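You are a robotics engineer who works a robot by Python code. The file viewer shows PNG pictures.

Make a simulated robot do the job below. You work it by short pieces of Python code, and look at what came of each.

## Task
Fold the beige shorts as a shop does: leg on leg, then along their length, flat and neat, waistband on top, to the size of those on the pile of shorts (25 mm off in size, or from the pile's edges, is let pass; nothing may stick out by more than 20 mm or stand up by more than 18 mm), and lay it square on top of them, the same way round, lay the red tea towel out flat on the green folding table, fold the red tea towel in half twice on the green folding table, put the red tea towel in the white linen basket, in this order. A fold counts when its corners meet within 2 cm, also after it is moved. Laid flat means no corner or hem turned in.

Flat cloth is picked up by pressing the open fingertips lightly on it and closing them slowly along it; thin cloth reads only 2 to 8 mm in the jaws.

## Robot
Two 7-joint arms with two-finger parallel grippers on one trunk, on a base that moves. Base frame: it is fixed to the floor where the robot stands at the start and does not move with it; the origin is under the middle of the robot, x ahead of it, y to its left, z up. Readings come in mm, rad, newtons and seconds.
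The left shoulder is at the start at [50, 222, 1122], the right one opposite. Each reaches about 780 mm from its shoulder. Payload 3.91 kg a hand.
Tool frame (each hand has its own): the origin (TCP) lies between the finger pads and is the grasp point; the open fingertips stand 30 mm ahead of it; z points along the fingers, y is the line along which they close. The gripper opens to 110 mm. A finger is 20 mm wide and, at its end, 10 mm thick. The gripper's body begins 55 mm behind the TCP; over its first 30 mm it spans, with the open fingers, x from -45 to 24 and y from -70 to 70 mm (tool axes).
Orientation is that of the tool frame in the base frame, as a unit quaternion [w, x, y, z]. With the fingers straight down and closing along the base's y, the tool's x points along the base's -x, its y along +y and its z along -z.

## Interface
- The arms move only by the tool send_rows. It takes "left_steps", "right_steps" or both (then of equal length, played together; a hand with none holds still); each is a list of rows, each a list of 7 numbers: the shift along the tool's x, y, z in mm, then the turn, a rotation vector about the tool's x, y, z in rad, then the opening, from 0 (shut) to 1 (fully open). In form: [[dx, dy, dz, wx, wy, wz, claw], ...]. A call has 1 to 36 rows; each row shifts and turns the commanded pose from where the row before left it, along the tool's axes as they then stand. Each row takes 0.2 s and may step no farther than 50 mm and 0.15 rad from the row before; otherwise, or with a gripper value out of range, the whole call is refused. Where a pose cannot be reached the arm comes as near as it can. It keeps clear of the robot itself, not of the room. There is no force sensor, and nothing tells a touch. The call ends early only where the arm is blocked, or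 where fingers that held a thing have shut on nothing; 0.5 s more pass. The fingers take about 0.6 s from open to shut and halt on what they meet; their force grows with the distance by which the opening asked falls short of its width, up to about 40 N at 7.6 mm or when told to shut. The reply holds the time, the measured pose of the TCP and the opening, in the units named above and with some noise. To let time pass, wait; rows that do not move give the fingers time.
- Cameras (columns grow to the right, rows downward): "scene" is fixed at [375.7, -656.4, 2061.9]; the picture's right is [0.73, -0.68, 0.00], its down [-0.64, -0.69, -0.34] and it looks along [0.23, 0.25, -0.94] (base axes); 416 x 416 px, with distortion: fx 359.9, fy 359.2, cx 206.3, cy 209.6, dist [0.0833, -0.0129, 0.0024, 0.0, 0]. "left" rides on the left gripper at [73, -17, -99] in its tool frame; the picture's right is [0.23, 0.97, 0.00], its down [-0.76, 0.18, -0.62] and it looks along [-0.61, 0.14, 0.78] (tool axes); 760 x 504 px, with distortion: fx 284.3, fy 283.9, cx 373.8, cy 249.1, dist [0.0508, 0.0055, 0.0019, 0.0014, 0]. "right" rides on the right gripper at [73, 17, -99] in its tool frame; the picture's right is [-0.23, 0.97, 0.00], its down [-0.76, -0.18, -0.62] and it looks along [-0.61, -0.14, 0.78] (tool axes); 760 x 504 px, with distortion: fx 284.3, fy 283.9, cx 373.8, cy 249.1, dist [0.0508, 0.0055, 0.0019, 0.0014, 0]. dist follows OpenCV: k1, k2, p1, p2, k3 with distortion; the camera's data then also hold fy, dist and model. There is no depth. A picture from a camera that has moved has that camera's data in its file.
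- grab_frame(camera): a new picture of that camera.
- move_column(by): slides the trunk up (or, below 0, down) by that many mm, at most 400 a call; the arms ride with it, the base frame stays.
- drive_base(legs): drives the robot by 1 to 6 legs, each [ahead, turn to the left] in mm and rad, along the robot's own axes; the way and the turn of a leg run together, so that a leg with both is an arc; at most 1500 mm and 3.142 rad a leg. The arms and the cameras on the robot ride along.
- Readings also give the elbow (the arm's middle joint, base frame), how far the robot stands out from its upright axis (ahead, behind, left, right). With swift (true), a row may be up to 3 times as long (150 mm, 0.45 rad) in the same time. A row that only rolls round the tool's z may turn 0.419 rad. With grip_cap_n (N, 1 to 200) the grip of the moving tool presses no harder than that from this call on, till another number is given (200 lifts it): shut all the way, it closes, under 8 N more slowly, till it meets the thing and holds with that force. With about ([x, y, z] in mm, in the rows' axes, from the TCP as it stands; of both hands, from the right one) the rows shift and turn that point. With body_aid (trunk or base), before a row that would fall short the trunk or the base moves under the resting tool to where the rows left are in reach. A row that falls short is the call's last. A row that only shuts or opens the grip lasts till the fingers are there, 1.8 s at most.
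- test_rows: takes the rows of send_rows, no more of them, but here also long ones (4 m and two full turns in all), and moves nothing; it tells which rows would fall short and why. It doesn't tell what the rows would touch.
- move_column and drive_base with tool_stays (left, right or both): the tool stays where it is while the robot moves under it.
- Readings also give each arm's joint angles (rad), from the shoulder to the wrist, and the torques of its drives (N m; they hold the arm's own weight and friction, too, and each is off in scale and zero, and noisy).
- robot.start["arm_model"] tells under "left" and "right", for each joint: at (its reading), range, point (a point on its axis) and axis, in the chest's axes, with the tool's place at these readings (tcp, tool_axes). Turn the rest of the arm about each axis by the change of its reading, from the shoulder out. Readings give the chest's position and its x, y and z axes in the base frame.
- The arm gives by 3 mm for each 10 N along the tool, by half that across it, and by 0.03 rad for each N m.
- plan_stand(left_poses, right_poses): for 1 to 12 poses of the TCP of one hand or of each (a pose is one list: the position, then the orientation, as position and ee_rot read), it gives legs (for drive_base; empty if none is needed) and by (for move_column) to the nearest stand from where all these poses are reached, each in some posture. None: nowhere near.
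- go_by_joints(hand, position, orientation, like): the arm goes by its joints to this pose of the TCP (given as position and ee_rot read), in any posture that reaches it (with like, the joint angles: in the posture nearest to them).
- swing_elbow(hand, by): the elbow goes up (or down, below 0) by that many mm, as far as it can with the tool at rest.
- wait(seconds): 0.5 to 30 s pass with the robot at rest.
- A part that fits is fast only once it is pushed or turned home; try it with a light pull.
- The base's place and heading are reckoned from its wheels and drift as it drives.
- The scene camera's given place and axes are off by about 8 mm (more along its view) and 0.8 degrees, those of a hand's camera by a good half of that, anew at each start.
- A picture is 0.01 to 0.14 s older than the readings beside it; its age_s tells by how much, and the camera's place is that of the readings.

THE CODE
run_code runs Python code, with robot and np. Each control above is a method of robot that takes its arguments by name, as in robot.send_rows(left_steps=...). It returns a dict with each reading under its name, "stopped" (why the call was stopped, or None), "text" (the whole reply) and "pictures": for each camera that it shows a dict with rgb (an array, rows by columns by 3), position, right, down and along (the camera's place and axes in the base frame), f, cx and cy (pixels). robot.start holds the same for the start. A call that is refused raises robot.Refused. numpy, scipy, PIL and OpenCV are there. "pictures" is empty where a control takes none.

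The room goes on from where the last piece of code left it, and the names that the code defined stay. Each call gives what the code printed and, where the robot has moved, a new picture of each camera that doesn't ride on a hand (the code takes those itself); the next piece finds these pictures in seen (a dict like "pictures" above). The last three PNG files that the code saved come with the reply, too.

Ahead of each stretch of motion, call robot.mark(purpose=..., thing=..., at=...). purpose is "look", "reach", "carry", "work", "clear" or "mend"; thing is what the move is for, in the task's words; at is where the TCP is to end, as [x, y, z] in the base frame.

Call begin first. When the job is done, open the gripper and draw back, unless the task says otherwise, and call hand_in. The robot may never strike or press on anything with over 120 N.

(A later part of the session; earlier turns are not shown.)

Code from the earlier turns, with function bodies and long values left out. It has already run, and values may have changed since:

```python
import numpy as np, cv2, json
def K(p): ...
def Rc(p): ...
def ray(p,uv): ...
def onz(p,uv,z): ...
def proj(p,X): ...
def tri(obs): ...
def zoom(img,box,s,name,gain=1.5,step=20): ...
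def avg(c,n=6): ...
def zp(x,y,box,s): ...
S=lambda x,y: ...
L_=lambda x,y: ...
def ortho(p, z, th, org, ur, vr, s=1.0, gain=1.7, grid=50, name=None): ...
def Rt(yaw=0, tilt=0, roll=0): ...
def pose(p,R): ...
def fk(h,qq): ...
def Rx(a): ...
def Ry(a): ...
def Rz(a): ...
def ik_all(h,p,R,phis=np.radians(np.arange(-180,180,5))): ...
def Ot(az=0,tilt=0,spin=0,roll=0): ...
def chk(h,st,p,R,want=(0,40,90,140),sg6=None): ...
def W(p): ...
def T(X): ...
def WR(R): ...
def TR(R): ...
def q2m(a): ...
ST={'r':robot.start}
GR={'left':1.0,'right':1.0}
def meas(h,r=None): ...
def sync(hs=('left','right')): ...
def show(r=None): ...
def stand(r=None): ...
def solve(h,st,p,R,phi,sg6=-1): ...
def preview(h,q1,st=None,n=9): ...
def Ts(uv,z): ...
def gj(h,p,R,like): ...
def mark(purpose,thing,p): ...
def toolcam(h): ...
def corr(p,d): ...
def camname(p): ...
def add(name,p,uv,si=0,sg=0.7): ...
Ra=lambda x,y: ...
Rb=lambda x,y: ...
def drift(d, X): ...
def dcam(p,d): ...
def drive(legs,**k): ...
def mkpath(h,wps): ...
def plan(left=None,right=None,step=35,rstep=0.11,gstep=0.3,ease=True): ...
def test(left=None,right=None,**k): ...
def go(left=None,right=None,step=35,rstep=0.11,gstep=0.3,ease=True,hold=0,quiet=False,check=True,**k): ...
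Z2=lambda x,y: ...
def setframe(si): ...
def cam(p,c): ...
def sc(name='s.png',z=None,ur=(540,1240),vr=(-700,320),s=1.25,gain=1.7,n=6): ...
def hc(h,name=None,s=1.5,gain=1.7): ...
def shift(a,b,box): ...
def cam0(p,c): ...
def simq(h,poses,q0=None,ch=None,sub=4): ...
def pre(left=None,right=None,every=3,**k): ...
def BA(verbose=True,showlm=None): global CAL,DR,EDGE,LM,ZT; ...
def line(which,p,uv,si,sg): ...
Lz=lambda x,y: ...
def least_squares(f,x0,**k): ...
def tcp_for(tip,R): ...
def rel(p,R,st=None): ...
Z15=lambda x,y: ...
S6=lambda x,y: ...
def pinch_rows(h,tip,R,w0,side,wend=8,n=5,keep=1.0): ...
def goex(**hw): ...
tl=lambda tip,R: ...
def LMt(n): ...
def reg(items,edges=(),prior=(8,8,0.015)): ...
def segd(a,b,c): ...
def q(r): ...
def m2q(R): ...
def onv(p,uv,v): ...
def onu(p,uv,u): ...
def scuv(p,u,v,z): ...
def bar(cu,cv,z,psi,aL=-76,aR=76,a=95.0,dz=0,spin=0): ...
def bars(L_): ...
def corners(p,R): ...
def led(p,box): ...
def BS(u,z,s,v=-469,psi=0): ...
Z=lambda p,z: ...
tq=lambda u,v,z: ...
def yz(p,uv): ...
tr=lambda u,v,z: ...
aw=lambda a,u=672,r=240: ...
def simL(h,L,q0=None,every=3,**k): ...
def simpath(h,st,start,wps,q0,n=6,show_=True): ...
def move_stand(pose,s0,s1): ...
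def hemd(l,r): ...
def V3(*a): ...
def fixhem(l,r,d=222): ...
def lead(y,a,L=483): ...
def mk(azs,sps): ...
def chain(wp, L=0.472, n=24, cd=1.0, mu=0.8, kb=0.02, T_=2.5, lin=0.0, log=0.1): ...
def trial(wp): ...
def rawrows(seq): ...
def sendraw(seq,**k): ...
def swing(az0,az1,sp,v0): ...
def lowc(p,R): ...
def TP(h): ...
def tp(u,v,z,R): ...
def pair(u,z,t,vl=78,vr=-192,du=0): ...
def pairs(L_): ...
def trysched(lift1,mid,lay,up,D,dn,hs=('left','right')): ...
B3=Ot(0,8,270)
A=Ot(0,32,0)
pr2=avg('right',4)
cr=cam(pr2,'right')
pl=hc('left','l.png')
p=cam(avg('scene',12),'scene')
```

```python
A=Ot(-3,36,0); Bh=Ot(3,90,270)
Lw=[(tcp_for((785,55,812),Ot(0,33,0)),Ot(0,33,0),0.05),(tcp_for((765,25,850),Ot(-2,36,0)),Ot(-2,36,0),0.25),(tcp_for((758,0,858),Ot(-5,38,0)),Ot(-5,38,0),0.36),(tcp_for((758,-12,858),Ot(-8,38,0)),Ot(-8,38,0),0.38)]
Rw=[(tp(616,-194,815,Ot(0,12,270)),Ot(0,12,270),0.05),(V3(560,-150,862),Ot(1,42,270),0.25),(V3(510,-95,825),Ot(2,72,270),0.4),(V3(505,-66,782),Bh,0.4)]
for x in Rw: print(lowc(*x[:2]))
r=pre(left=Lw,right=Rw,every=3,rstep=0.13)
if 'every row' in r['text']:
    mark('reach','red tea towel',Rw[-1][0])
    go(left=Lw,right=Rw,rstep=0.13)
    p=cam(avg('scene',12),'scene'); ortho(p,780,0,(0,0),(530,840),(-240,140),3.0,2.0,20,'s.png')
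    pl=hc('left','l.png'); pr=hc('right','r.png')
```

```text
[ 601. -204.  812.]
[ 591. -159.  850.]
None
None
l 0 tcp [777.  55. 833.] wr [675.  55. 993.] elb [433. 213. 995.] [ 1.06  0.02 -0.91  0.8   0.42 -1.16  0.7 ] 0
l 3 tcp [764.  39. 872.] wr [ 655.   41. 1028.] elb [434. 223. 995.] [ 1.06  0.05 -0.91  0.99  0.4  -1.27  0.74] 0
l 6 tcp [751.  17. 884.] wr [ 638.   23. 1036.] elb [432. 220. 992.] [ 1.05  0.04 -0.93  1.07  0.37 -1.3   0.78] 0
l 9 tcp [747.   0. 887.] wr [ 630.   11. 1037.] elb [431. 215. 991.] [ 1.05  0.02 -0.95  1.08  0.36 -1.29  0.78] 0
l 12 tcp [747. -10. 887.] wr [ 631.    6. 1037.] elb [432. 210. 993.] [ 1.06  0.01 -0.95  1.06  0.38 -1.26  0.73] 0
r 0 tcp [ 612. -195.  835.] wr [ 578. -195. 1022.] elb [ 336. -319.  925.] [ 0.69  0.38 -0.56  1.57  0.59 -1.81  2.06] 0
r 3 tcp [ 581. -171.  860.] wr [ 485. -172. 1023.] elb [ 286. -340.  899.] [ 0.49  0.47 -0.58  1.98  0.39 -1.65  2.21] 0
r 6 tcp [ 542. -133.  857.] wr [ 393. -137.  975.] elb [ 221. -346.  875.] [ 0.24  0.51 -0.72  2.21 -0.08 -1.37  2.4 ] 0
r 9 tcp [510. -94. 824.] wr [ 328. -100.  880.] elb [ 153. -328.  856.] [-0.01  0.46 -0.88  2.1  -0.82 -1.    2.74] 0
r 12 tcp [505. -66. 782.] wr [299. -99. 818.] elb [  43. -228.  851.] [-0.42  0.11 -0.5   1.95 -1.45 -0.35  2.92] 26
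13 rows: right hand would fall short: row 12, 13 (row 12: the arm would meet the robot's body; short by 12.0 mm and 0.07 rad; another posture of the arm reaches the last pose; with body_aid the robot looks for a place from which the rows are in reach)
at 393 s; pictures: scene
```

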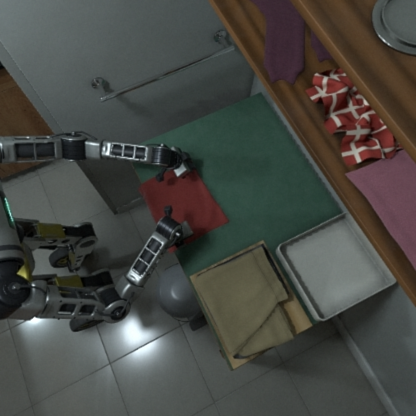

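```python
def hyp(seq,st):
    """test waypoint lists at a hypothetical stand"""
    s0=stand(); M=Rz(np.radians(s0[2]-st[2])); out={}
    for h,L_ in seq.items():
        out[h]=[(M@(V3(*x[0])-[st[0],st[1],st[3]])+[s0[0],s0[1],s0[3]],M@x[1],0.3) for x in L_]
    rows,fin=rawrows(out); return robot.test_rows(**rows)['text']
def nearp(u,v,z,az,t,sp): R=Ot(az,t,sp); return (tp(u,v,z,R),R,0.)
for dz in (-100,-130):
  for az,t in ((22,75),(30,70)):
    Rs=[(V3(560,-160,870),Ot(10,42,270),0.),nearp(545,-85,800,az,t,270),nearp(581,-66,780,az,t,270),nearp(581,-100,860,az,t,275),nearp(581,-150,945,az-5,t+5,285),nearp(581,-90,890,az,t+3,320),nearp(581,-20,830,az,t,350),nearp(581,25,795,az,t,360)]
    Ls=[nearp(770,20,850,-3,36,0),nearp(785,-45,810,-8,36,0),nearp(790,-52,787,-8,36,0),nearp(790,-87,865,-14,46,0),nearp(790,-137,945,-20,55,0),nearp(790,-77,890,-16,48,0),nearp(790,-7,830,-14,40,10),nearp(790,38,795,-14,36,15)]
    st=stand(); st=(st[0],st[1],st[2],st[3]+dz)
    print(dz,az,t,hyp({'left':Ls,'right':Rs},st))
simpath('right',st,(TP('right')[0]+[0,0,dz+60],TP('right')[1]),[x[:2] for x in Rs],ST['r']['right_joint angles'])
simpath('left',st,(TP('left')[0]+[0,0,dz+60],TP('left')[1]),[x[:2] for x in Ls],ST['r']['left_joint angles']);
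```

```text
-100 22 75 every row is in reach
-100 30 70 every row is in reach
-130 22 75 every row is in reach
-130 30 70 every row is in reach
   r [ 560. -160.  870.] wr [ 435. -182. 1011.] elb [ 324. -348.  803.] [ 0.68  0.49 -0.46  2.25  0.56 -1.85  2.15] err 0 maxv -324
   r [521. -99. 810.] wr [ 366. -188.  875.] elb [ 184. -379.  757.] [ 0.1   0.63 -0.5   2.39  0.28 -0.89  1.96] err 0 maxv -355
   r [557. -80. 790.] wr [ 402. -169.  855.] elb [ 209. -354.  746.] [ 0.19  0.53 -0.57  2.23  0.26 -0.84  1.92] err 0 maxv -354
   r [ 557. -114.  870.] wr [ 402. -203.  935.] elb [ 245. -393.  785.] [ 0.38  0.68 -0.48  2.36  0.5  -1.02  1.9 ] err 0 maxv -361
   r [ 555. -162.  953.] wr [ 388. -240. 1002.] elb [ 256. -430.  830.] [ 0.51  0.84 -0.33  2.43  0.65 -1.08  1.85] err 0 maxv -400
   r [ 556. -104.  899.] wr [ 399. -195.  954.] elb [ 271. -424.  833.] [ 0.6   0.82 -0.68  2.38  0.44 -0.96  1.37] err 0 maxv -424
   r [557. -34. 840.] wr [ 402. -123.  905.] elb [ 307. -380.  814.] [ 0.69  0.64 -1.02  2.27  0.14 -1.03  1.02] err 0 maxv -380
   r [557.  11. 805.] wr [402. -78. 870.] elb [ 319. -345.  796.] [ 0.68  0.51 -1.15  2.15 -0.04 -1.02  0.93] err 0 maxv -345
   l [752.  21. 874.] wr [ 641.   27. 1028.] elb [454. 218. 918.] [ 1.25  0.04 -0.85  1.12  0.48 -1.54  0.71] err 0 maxv 223
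   l [768. -43. 834.] wr [657. -27. 988.] elb [448. 163. 927.] [ 1.28 -0.15 -0.89  0.8   0.46 -1.32  0.65] err 0 maxv 210
   l [773. -50. 811.] wr [662. -34. 965.] elb [444. 151. 925.] [ 1.27 -0.19 -0.91  0.7   0.45 -1.24  0.64] err 0 maxv 161
   l [769. -82. 886.] wr [ 636.  -49. 1018.] elb [449. 156. 938.] [ 1.32 -0.17 -0.91  0.87  0.42 -1.24  0.64] err 0 maxv 156
   l [ 767. -129.  962.] wr [ 621.  -75. 1071.] elb [447. 133. 973.] [ 1.43 -0.25 -0.89  0.81  0.42 -1.14  0.6 ] err 0 maxv 152
   l [769. -71. 910.] wr [ 633.  -32. 1037.] elb [453. 172. 940.] [ 1.32 -0.12 -0.89  0.96  0.45 -1.26  0.61] err 0 maxv 172
   l [771.  -2. 853.] wr [653.  27. 999.] elb [450. 211. 906.] [ 1.21  0.01 -0.83  1.04  0.49 -1.34  0.7 ] err 0 maxv 211
   l [773.  42. 819.] wr [664.  69. 973.] elb [445. 236. 889.] [ 1.14  0.09 -0.79  1.07  0.53 -1.35  0.7 ] err 0 maxv 236
at 393 s; pictures: scene
```

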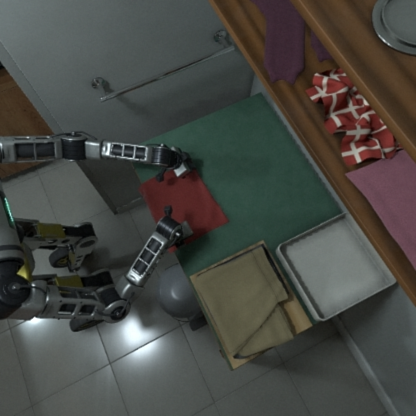

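```python
Lw=[(tcp_for((785,55,812),Ot(0,33,0)),Ot(0,33,0),0.05),(tcp_for((772,20,848),Ot(-3,36,0)),Ot(-3,36,0),0.25),(tcp_for((770,-20,852),Ot(-6,38,0)),Ot(-6,38,0),0.36),(tcp_for((770,-45,846),Ot(-8,39,0)),Ot(-8,39,0),0.38)]
B=Ot(18,76,270)
Rw=[(tp(616,-194,815,Ot(0,12,270)),Ot(0,12,270),0.05),(V3(565,-160,860),Ot(8,40,270),0.25),(V3(522,-110,830),Ot(15,66,270),0.4),(tp(546,-77,792,B),B,0.4)]
for x in Rw: print(lowc(*x[:2]))
r=pre(left=Lw,right=Rw,every=4,rstep=0.13)
if 'every row' in r['text']:
    mark('reach','red tea towel',Rw[-1][0])
    go(left=Lw,right=Rw,rstep=0.13)
    r=robot.move_column(by=-100,tool_stays='both'); ST['r']=r; show(r); sync()
    p=cam(avg('scene',12),'scene'); ortho(p,780,0,(0,0),(530,840),(-240,140),3.0,2.0,20,'s.png')
    pl=hc('left','l.png'); pr=hc('right','r.png')
```

```text
[ 601. -204.  812.]
[ 597. -166.  847.]
None
None
l 0 tcp [777.  55. 833.] wr [674.  55. 994.] elb [433. 214. 995.] [ 1.06  0.02 -0.91  0.8   0.42 -1.16  0.7 ] 0
l 4 tcp [763.  24. 877.] wr [ 652.   29. 1031.] elb [434. 216. 997.] [ 1.07  0.03 -0.92  0.98  0.39 -1.26  0.74] 0
l 8 tcp [759. -19. 881.] wr [ 643.   -6. 1031.] elb [ 434.  191. 1002.] [ 1.09 -0.06 -0.95  0.93  0.36 -1.22  0.75] 0
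l 10 tcp [759. -43. 875.] wr [ 640.  -27. 1023.] elb [ 432.  172. 1006.] [ 1.1  -0.12 -0.97  0.84  0.34 -1.15  0.74] 0
r 0 tcp [ 612. -195.  836.] wr [ 577. -195. 1023.] elb [ 336. -319.  925.] [ 0.69  0.39 -0.56  1.58  0.59 -1.81  2.06] 0
r 4 tcp [ 569. -164.  860.] wr [ 454. -179. 1010.] elb [ 258. -355.  893.] [ 0.39  0.53 -0.57  2.09  0.36 -1.5   2.15] 0
r 8 tcp [ 522. -110.  830.] wr [ 355. -155.  908.] elb [ 147. -351.  867.] [-0.05  0.54 -0.65  2.18 -0.28 -0.81  2.31] 0
r 10 tcp [518. -86. 799.] wr [ 343. -143.  845.] elb [ 108. -311.  852.] [-0.19  0.39 -0.59  2.   -0.62 -0.43  2.43] 0
11 rows: every row is in reach
11 rows
t 396.0 base [109.  14.] -2.5 chest z 1130.0
left [758.1 -42.7 872.7] err [-0.5  0.7 -2.6] 0.4 w 42.0 elb [ 432.  173. 1007.] q [ 1.1  -0.12 -0.99  0.84  0.36 -1.15  0.75]
right [518.  -85.8 798.6] err [-0.3  0.2 -0.7] 0.3 w 44.0 elb [ 110. -313.  853.] q [-0.19  0.4  -0.6   2.   -0.63 -0.43  2.44]
t 398.2 base [109.  14.] -2.5 chest z 1030.4
left [758.3 -42.9 873.4] err [-0.3  0.5 -1.9] 0.4 w 42.0 elb [449. 177. 950.] q [ 1.25 -0.1  -0.93  0.94  0.45 -1.36  0.71]
right [518.1 -85.9 799.1] err [-0.2  0.1 -0.2] 0.4 w 44.0 elb [ 155. -347.  766.] q [-0.02  0.52 -0.67  2.3  -0.36 -0.79  2.31]
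at 398 s; pictures: scene, s.png, l.png, r.png
```

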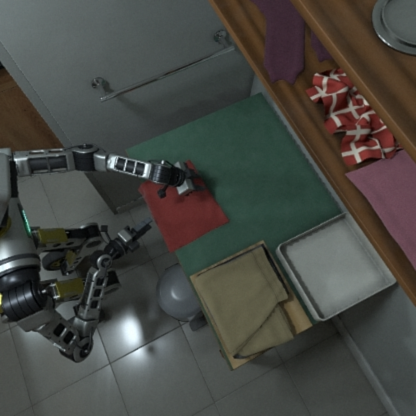

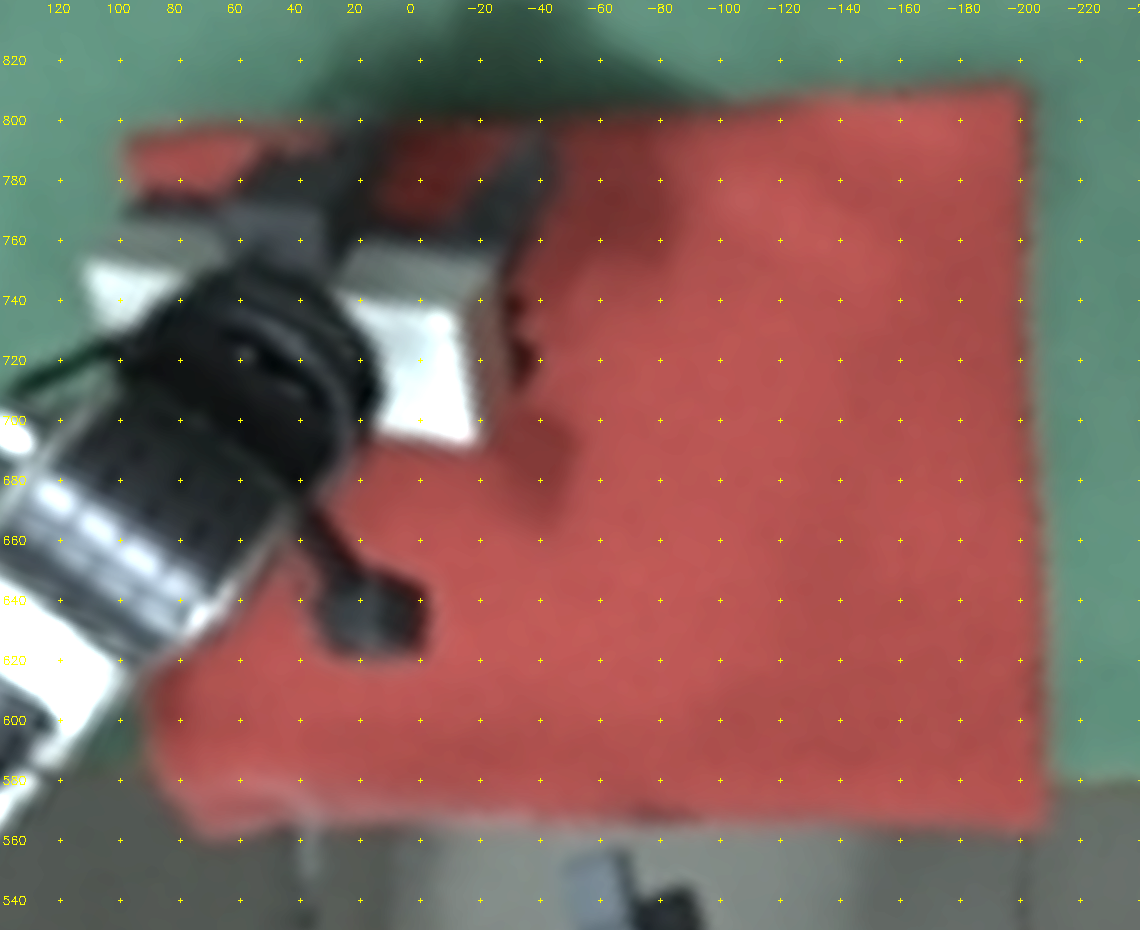

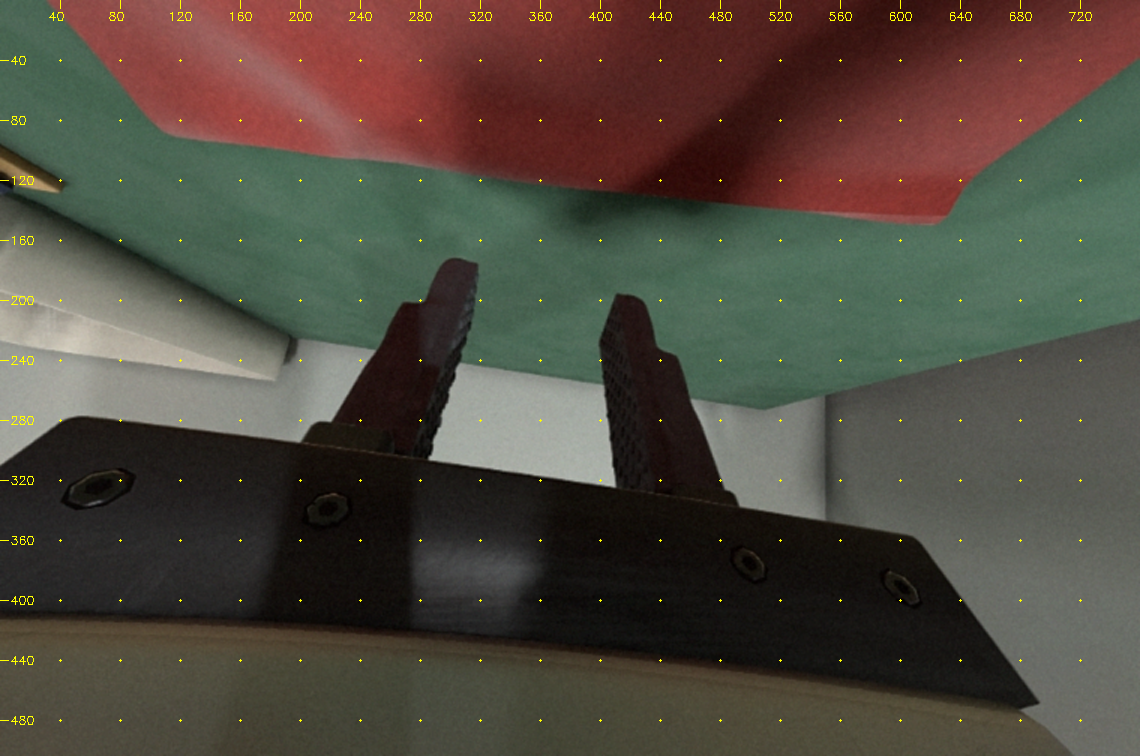

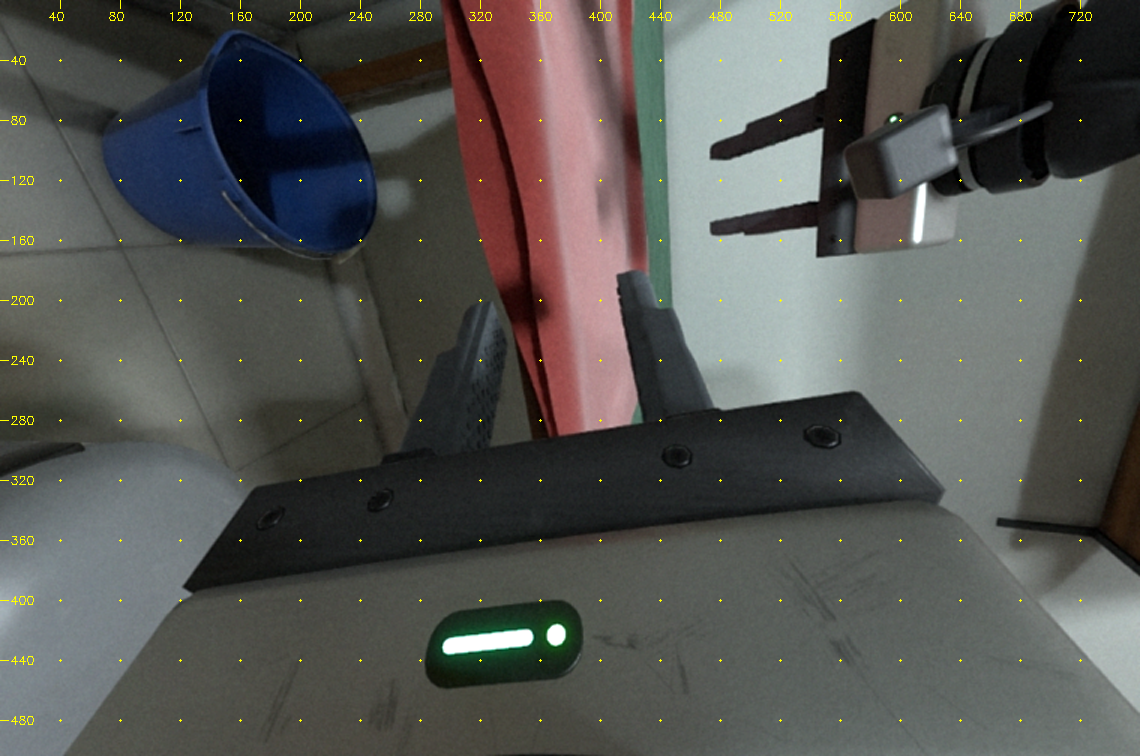

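```python
pr3=avg('right',6); cr=cam(pr3,'right'); zoom(pr3,(260,0,460,300),3.5,'r.png',2.5,20)
print(cr['position'].round())
for n,uv in (('top',(307,3)),('top',(340,80)),('top',(352,160)),('top',(357,240)),('top',(367,288)),('bot',(297,3)),('bot',(305,100)),('bot',(320,170)),('bot',(340,225)),('bot',(355,288))):
    print(n,uv,onu(cr,uv,567).round(),onu(cr,uv,577).round())
cl=cam(avg('left',4),'left')
for uv in ((110,88),(250,106),(380,126),(500,137),(630,148),(35,0),(755,42)): print(uv,onz(cl,uv,785).round(),onz(cl,uv,792).round())
print('tabFL',onz(cl,(511,272),ZT).round(),LMt('tabFL'),'boardFL',onz(cl,(41,124),787).round())
```

```text
[400. -44. 843.]
top (307, 3) [567.  24. 765.] [577.  29. 760.]
top (340, 80) [567. -10. 776.] [577.  -8. 772.]
top (352, 160) [567. -52. 776.] [577. -52. 772.]
top (357, 240) [ 567. -103.  770.] [ 577. -107.  766.]
top (367, 288) [ 567. -140.  771.] [ 577. -145.  767.]
bot (297, 3) [567.  26. 760.] [577.  30. 755.]
bot (305, 100) [567. -16. 753.] [577. -14. 747.]
bot (320, 170) [567. -55. 753.] [577. -56. 748.]
bot (340, 225) [567. -92. 760.] [577. -95. 755.]
bot (355, 288) [ 567. -140.  762.] [ 577. -146.  757.]
(110, 88) [ 813. -212.  785.] [ 803. -202.  792.]
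(250, 106) [ 806. -125.  785.] [ 796. -120.  792.]
(380, 126) [805. -44. 785.] [795. -44. 792.]
(500, 137) [799.  28. 785.] [790.  24. 792.]
(630, 148) [795.  99. 785.] [786.  90. 792.]
(35, 0) [ 763. -199.  785.] [ 755. -189.  792.]
(755, 42) [735.  84. 785.] [729.  76. 792.]
tabFL [1204.  242.  778.] [1207.589  247.189  778.224] boardFL [ 872. -312.  787.]
at 398 s; pictures: r.png
```

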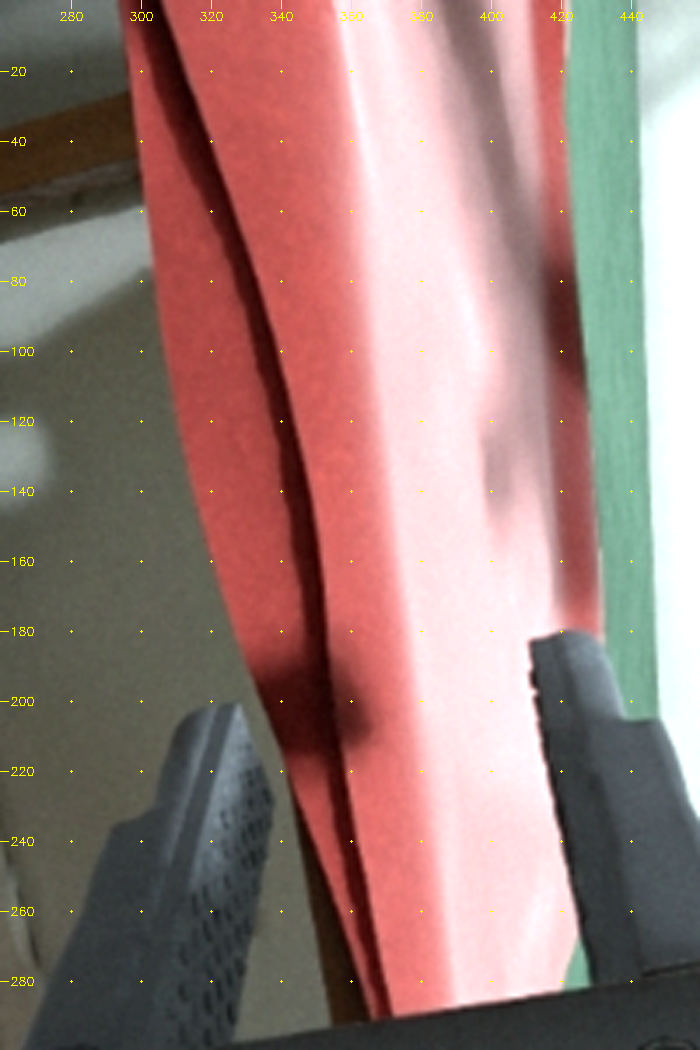

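```python
B2=Ot(32,78,270)
mark('look','red tea towel',tp(545,-15,790,B2))
go(right=[(tp(545,-15,790,B2),B2,0.4)],rstep=0.1)
pr4=avg('right',6); cr4=cam(pr4,'right'); zoom(pr4,(220,0,480,220),4.5,'r.png',2.5,20); print(cr4['position'].round())
ps4=avg('scene',12); cs4=cam(ps4,'scene'); zoom(ps4,(130,170,165,215),22,'s.png',2.2,5)
```

```text
4 rows
t 399.5 base [109.  14.] -2.5 chest z 1029.6
left [758.3 -42.9 873.2] err [ 0.   0.  -0.2] 0.0 w 42.0 elb [449. 177. 949.] q [ 1.25 -0.1  -0.93  0.94  0.45 -1.36  0.71]
right [520.6 -30.  796. ] err [ 0.5  0.5 -0.2] 0.4 w 44.0 elb [ 190. -350.  770.] q [ 0.13  0.53 -0.8   2.21 -0.22 -0.63  2.25]
[395. -17. 836.]
at 399 s; pictures: scene, r.png, s.png
```

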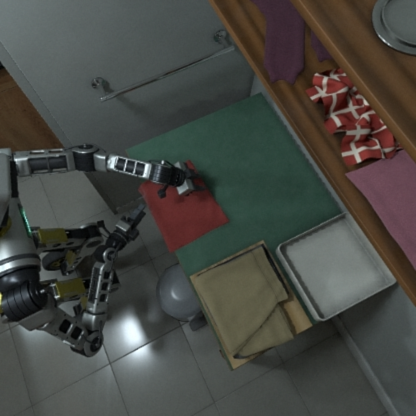

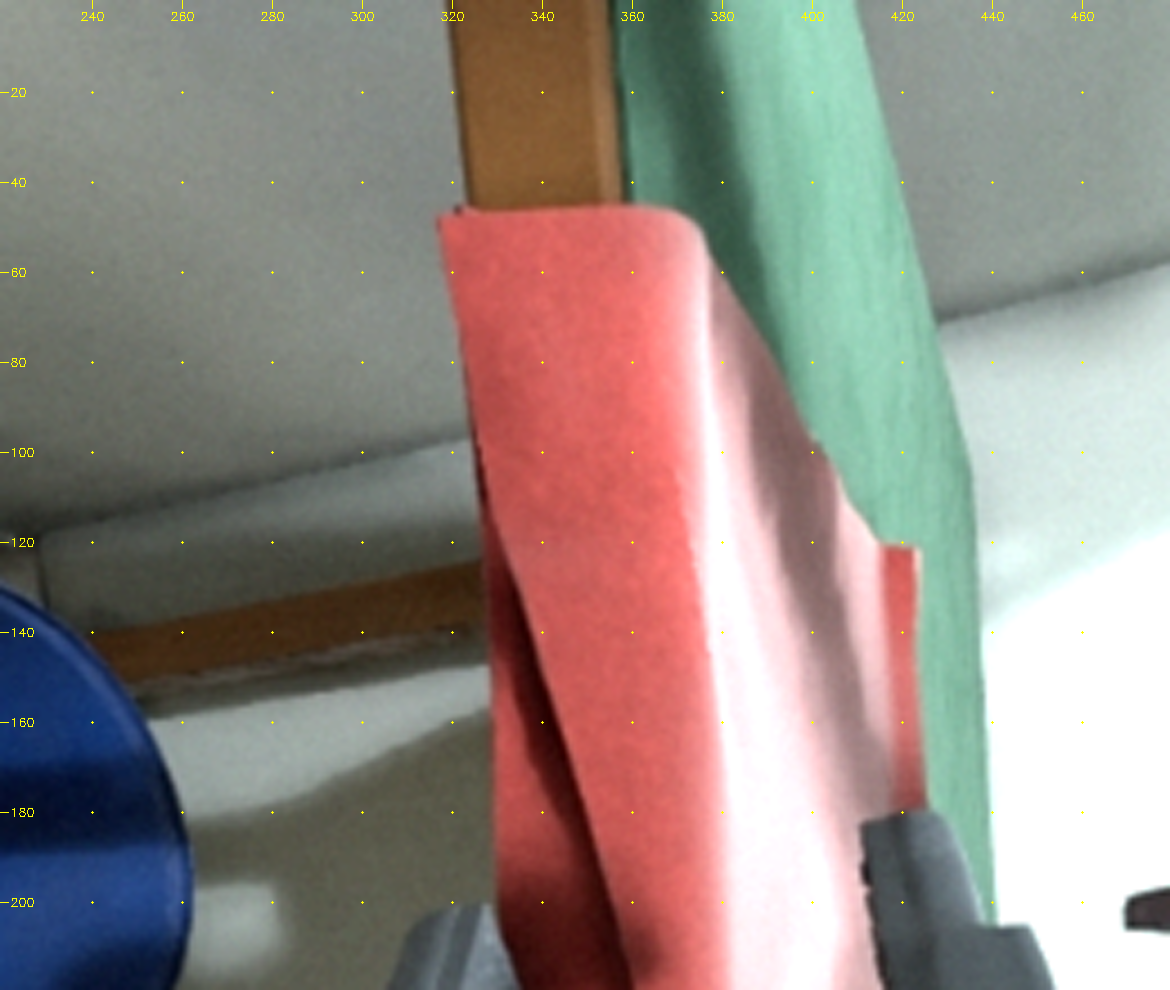

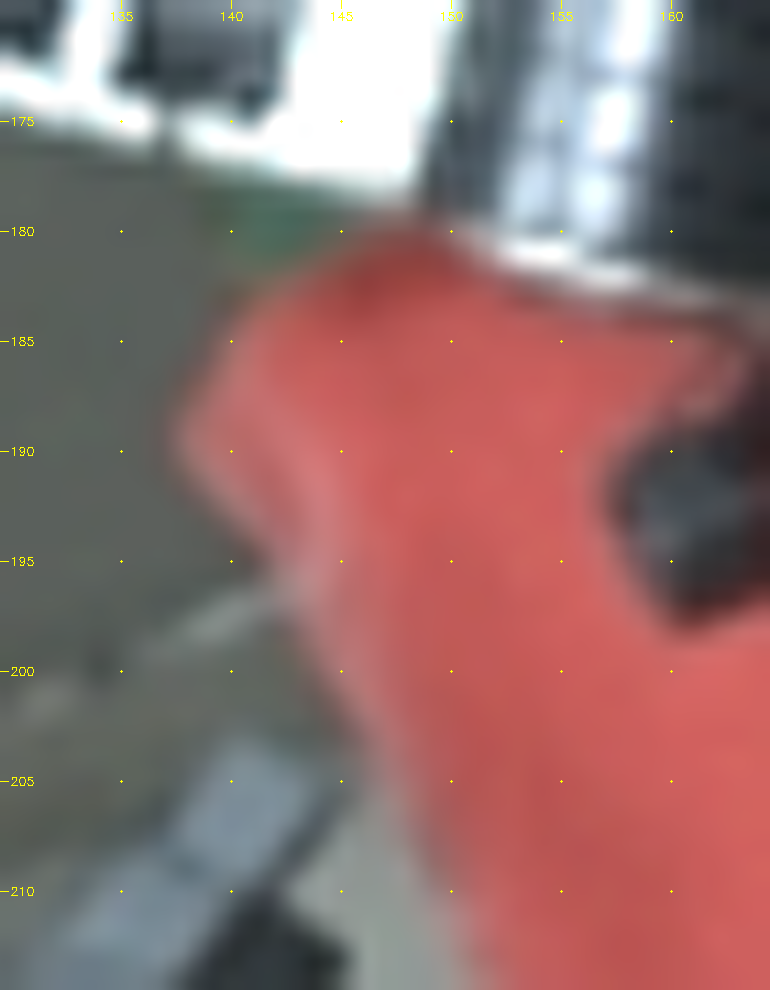

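```python
print(tri([(cr4,(317,48)),(cs4,(137.5,190))]))
c2=cam(pr2,'right')
for uv in ((317.5,250),(323,264),(328.5,278)): print('edge',onz(c2,uv,ZT+0.7).round(1))
print('R corner',onz(c2,(289,254),781).round(1))
for uv in ((355,0),(358,44)): print('top edge',onu(cr4,uv,584).round(1))
for uv in ((319,0),(323,44)): print('under',onu(cr4,uv,584).round(1))
# lower hem profile from the two right-camera views
def edgepts(c,pts,u): return np.array([onu(c,uv,u) for uv in pts])
for u in (560,567,574):
    a=edgepts(cr,((297,3),(300,50),(305,100),(312,135)),u); b=edgepts(cr4,((327,110),(328.5,140),(329.5,170),(330,200)),u); print(u,a[:,1:].round().tolist(),b[:,1:].round().tolist())
for v in (-40,-65,-90): print(v,[onz(cs4,scuv(cs4,u,v,760),760).round(0)[0] for u in (560,)])
ortho(cs4,762,0,(0,0),(545,600),(-130,20),7.0,2.2,10,'s.png');
```

```text
(array([559.94 ,  78.652, 761.064]), [0.2, 0.2])
edge [ 579.2 -214.6  779. ]
edge [ 578.6 -226.1  779. ]
edge [ 578.  -238.5  779. ]
R corner [ 563.1 -210.5  781. ]
top edge [584.  111.4 778.9]
top edge [584.   88.  778.3]
under [584.  117.8 755.3]
under [584.   93.6 754.6]
560 [[23.0, 763.0], [5.0, 760.0], [-17.0, 756.0], [-35.0, 756.0]] [[45.0, 763.0], [29.0, 762.0], [11.0, 760.0], [-7.0, 758.0]]
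567 [[26.0, 760.0], [7.0, 756.0], [-16.0, 753.0], [-35.0, 752.0]] [[48.0, 760.0], [30.0, 758.0], [12.0, 757.0], [-7.0, 755.0]]
574 [[29.0, 756.0], [9.0, 752.0], [-15.0, 749.0], [-34.0, 749.0]] [[51.0, 757.0], [32.0, 755.0], [13.0, 754.0], [-6.0, 751.0]]
-40 [np.float64(560.0)]
-65 [np.float64(560.0)]
-90 [np.float64(560.0)]
at 399 s; pictures: s.png
```

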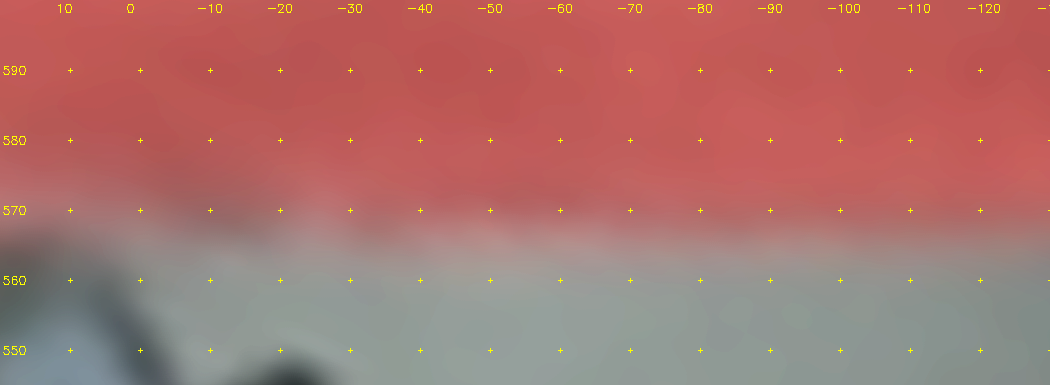

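```python
B=Ot(15,88,270); upB=B[:,1]*np.sign(B[2,1])
def low(u,v,z,w,R=B): 
    up_=R[:,1]*np.sign(R[2,1]); return (V3(u,v,z)-30*R[:,2]+up_*w/2,R,w/110)
A=Ot(-6,35,0); w0=46
R1=[low(548,-68,746,62),low(576.5,-64,746,62)]
L1=[(tcp_for((785,-52,806),A),A,w0/110),(tcp_for((787,-54,796),A),A,w0/110)]
R2=[low(576.5,-64,753,56),low(569,-65,764,44),low(562,-66,776,32),low(576.5,-64,777.5,24)]
r=pre(left=L1+[L1[-1]]*4,right=R1+R2,every=3)
if 'every row' in r['text']:
    mark('reach','red tea towel',R2[-1][0])
    go(left=L1,right=R1,step=22)
    pr=hc('right','r0.png')
    go(right=R2,step=8)
    pr=hc('right','r.png'); pl=hc('left','l.png')
```

```text
l 0 tcp [762. -44. 868.] wr [ 646.  -29. 1017.] elb [449. 172. 951.] [ 1.26 -0.12 -0.93  0.89  0.45 -1.34  0.71] 0
l 3 tcp [776. -51. 836.] wr [667. -40. 992.] elb [443. 141. 964.] [ 1.3  -0.23 -0.93  0.6   0.47 -1.22  0.66] 0
l 6 tcp [778. -53. 826.] wr [669. -42. 982.] elb [441. 135. 964.] [ 1.3  -0.25 -0.93  0.55  0.47 -1.18  0.66] 0
r 0 tcp [518. -41. 791.] wr [ 355. -133.  826.] elb [ 172. -348.  767.] [ 0.05  0.53 -0.76  2.21 -0.3  -0.59  2.28] 0
r 3 tcp [520. -76. 778.] wr [ 337. -125.  785.] elb [  90. -269.  743.] [-0.26  0.24 -0.51  2.13 -0.77 -0.37  2.39] 0
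r 6 tcp [548. -72. 791.] wr [ 365. -121.  797.] elb [ 127. -274.  739.] [-0.13  0.26 -0.55  2.09 -0.68 -0.44  2.37] 0
7 rows: every row is in reach
6 rows
t 401.2 base [109.  14.] -2.5 chest z 1029.5
left [777.8 -53.2 825.8] err [ 0.1 -0.2 -0.2] 0.3 w 45.0 elb [442. 135. 963.] q [ 1.29 -0.25 -0.92  0.56  0.46 -1.18  0.66]
right [549.3 -71.2 777.3] err [ 0.8  0.3 -0.7] 0.5 w 62.4 elb [ 120. -263.  738.] q [-0.15  0.22 -0.52  2.04 -0.72 -0.38  2.39]
6 rows
t 402.9 base [109.  15.] -2.5 chest z 1029.5
left [777.6 -52.7 825.5] err [ 0.   0.3 -0.5] 0.3 w 45.0 elb [441. 136. 963.] q [ 1.29 -0.25 -0.92  0.56  0.46 -1.18  0.66]
right [547.4 -71.7 789.9] err [-0.5  0.  -0.6] 0.2 w 23.0 elb [ 126. -274.  739.] q [-0.13  0.26 -0.55  2.09 -0.69 -0.44  2.37]
at 403 s; pictures: scene, r0.png, r.png, l.png
```

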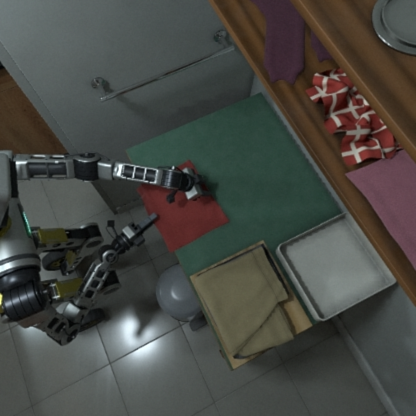

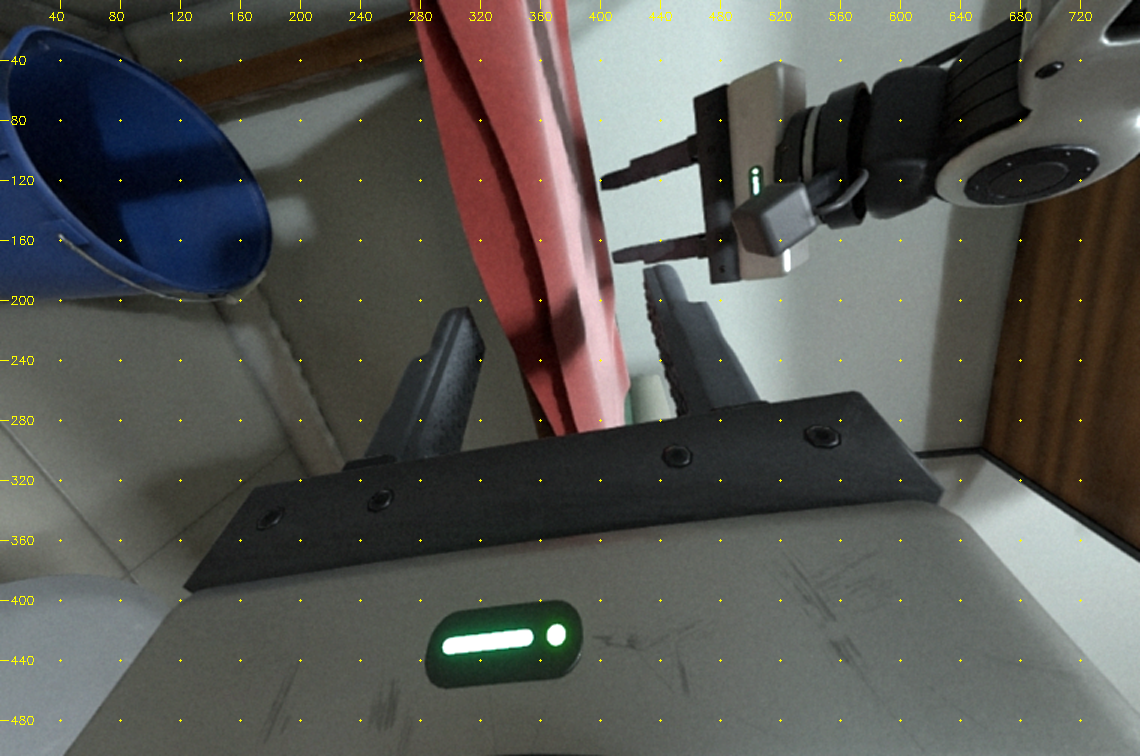

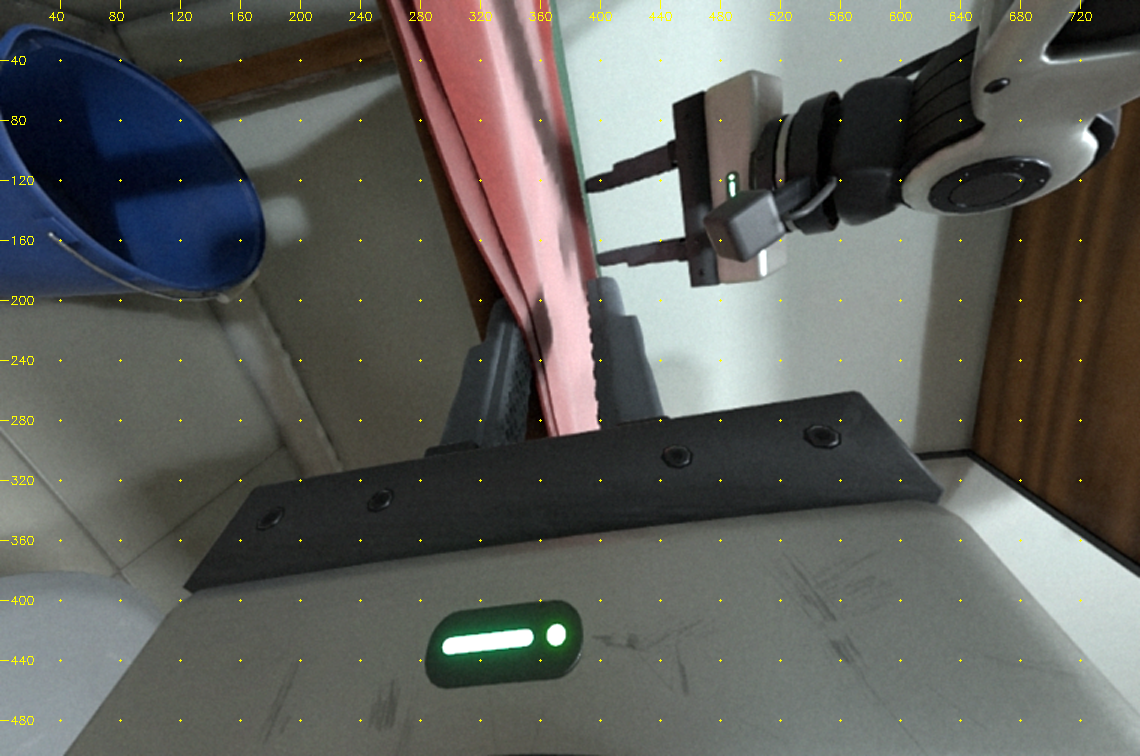

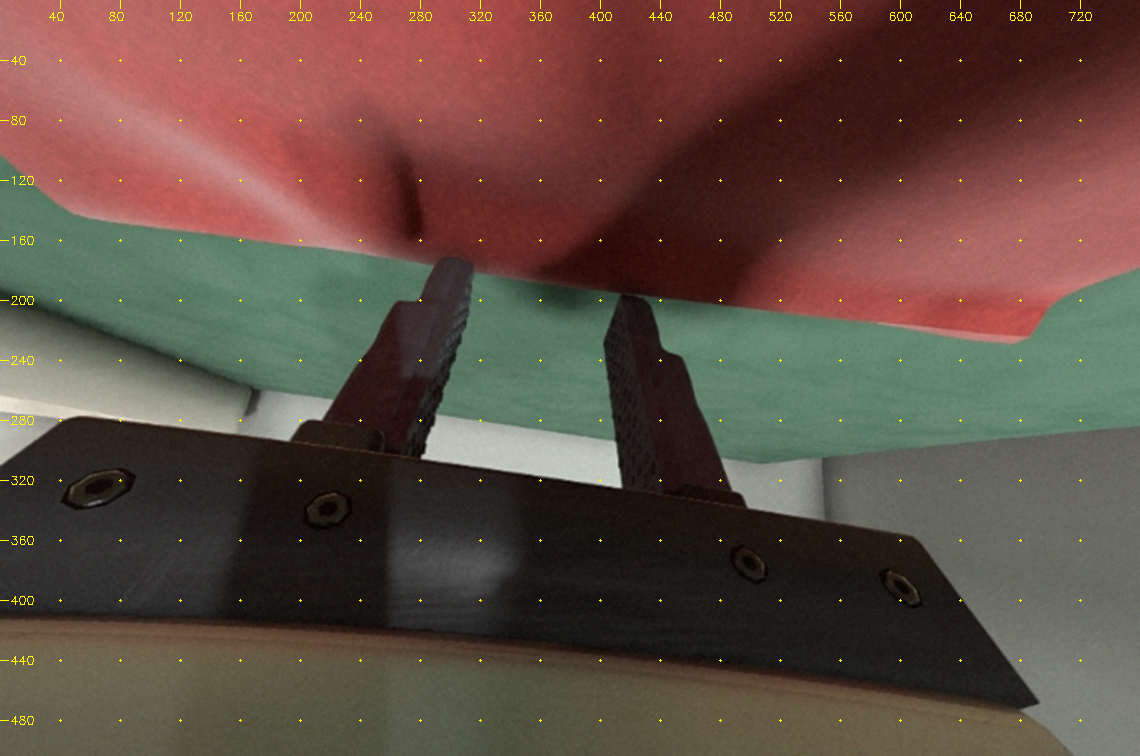

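```python
mark('work','red tea towel',low(583,-62.5,792,3)[0])
Lc=(tcp_for((786,-54,782),A),A,w0/110)
go(right=[low(577,-64,792,22),low(583,-62.5,792,18)],left=[(tcp_for((786,-54,788),A),A,w0/110),Lc],step=7,quiet=True)
x=low(583,-62.5,792,3)
go(right=[(x[0],x[1],0.)],hold=2)
pl=hc('left','l0.png')
rows=[[0,0,0,0,0,0,w/110] for w in (39,32,25,18,12,6,0,0)]
r=robot.send_rows(left_steps=rows); ST['r']=r; GR['left']=0.; show(r)
p=cam(avg('scene',8),'scene'); ortho(p,782,0,(0,0),(530,840),(-240,140),3.0,2.0,20,'s.png')
pl=hc('left','l.png'); pr=hc('right','r.png')
```

```text
3 rows
t 405.0 base [109.  14.] -2.5 chest z 1029.6
left [776.5 -52.7 812.4] err [-0.1  0.3  0.4] 0.3 w 45.0 elb [440. 135. 956.] q [ 1.27 -0.25 -0.93  0.55  0.44 -1.16  0.67]
right [554.4 -70.6 793.9] err [ 0.3 -0.3 -0.6] 0.1 w 2.4 elb [ 134. -273.  739.] q [-0.1   0.26 -0.55  2.08 -0.65 -0.46  2.35]
t 408.2 base [109.  14.] -2.5 chest z 1029.6
left [776.4 -53.7 812.7] err [-0.3 -0.7  0.7] 0.3 w 2.0 elb [439. 133. 957.] q [ 1.27 -0.25 -0.93  0.55  0.44 -1.16  0.66]
right [554.3 -70.6 794.3] err [ 0.2 -0.4 -0.2] 0.1 w 2.4 elb [ 134. -273.  739.] q [-0.1   0.26 -0.55  2.08 -0.65 -0.46  2.35]
at 408 s; pictures: scene, s.png, l.png, r.png
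```

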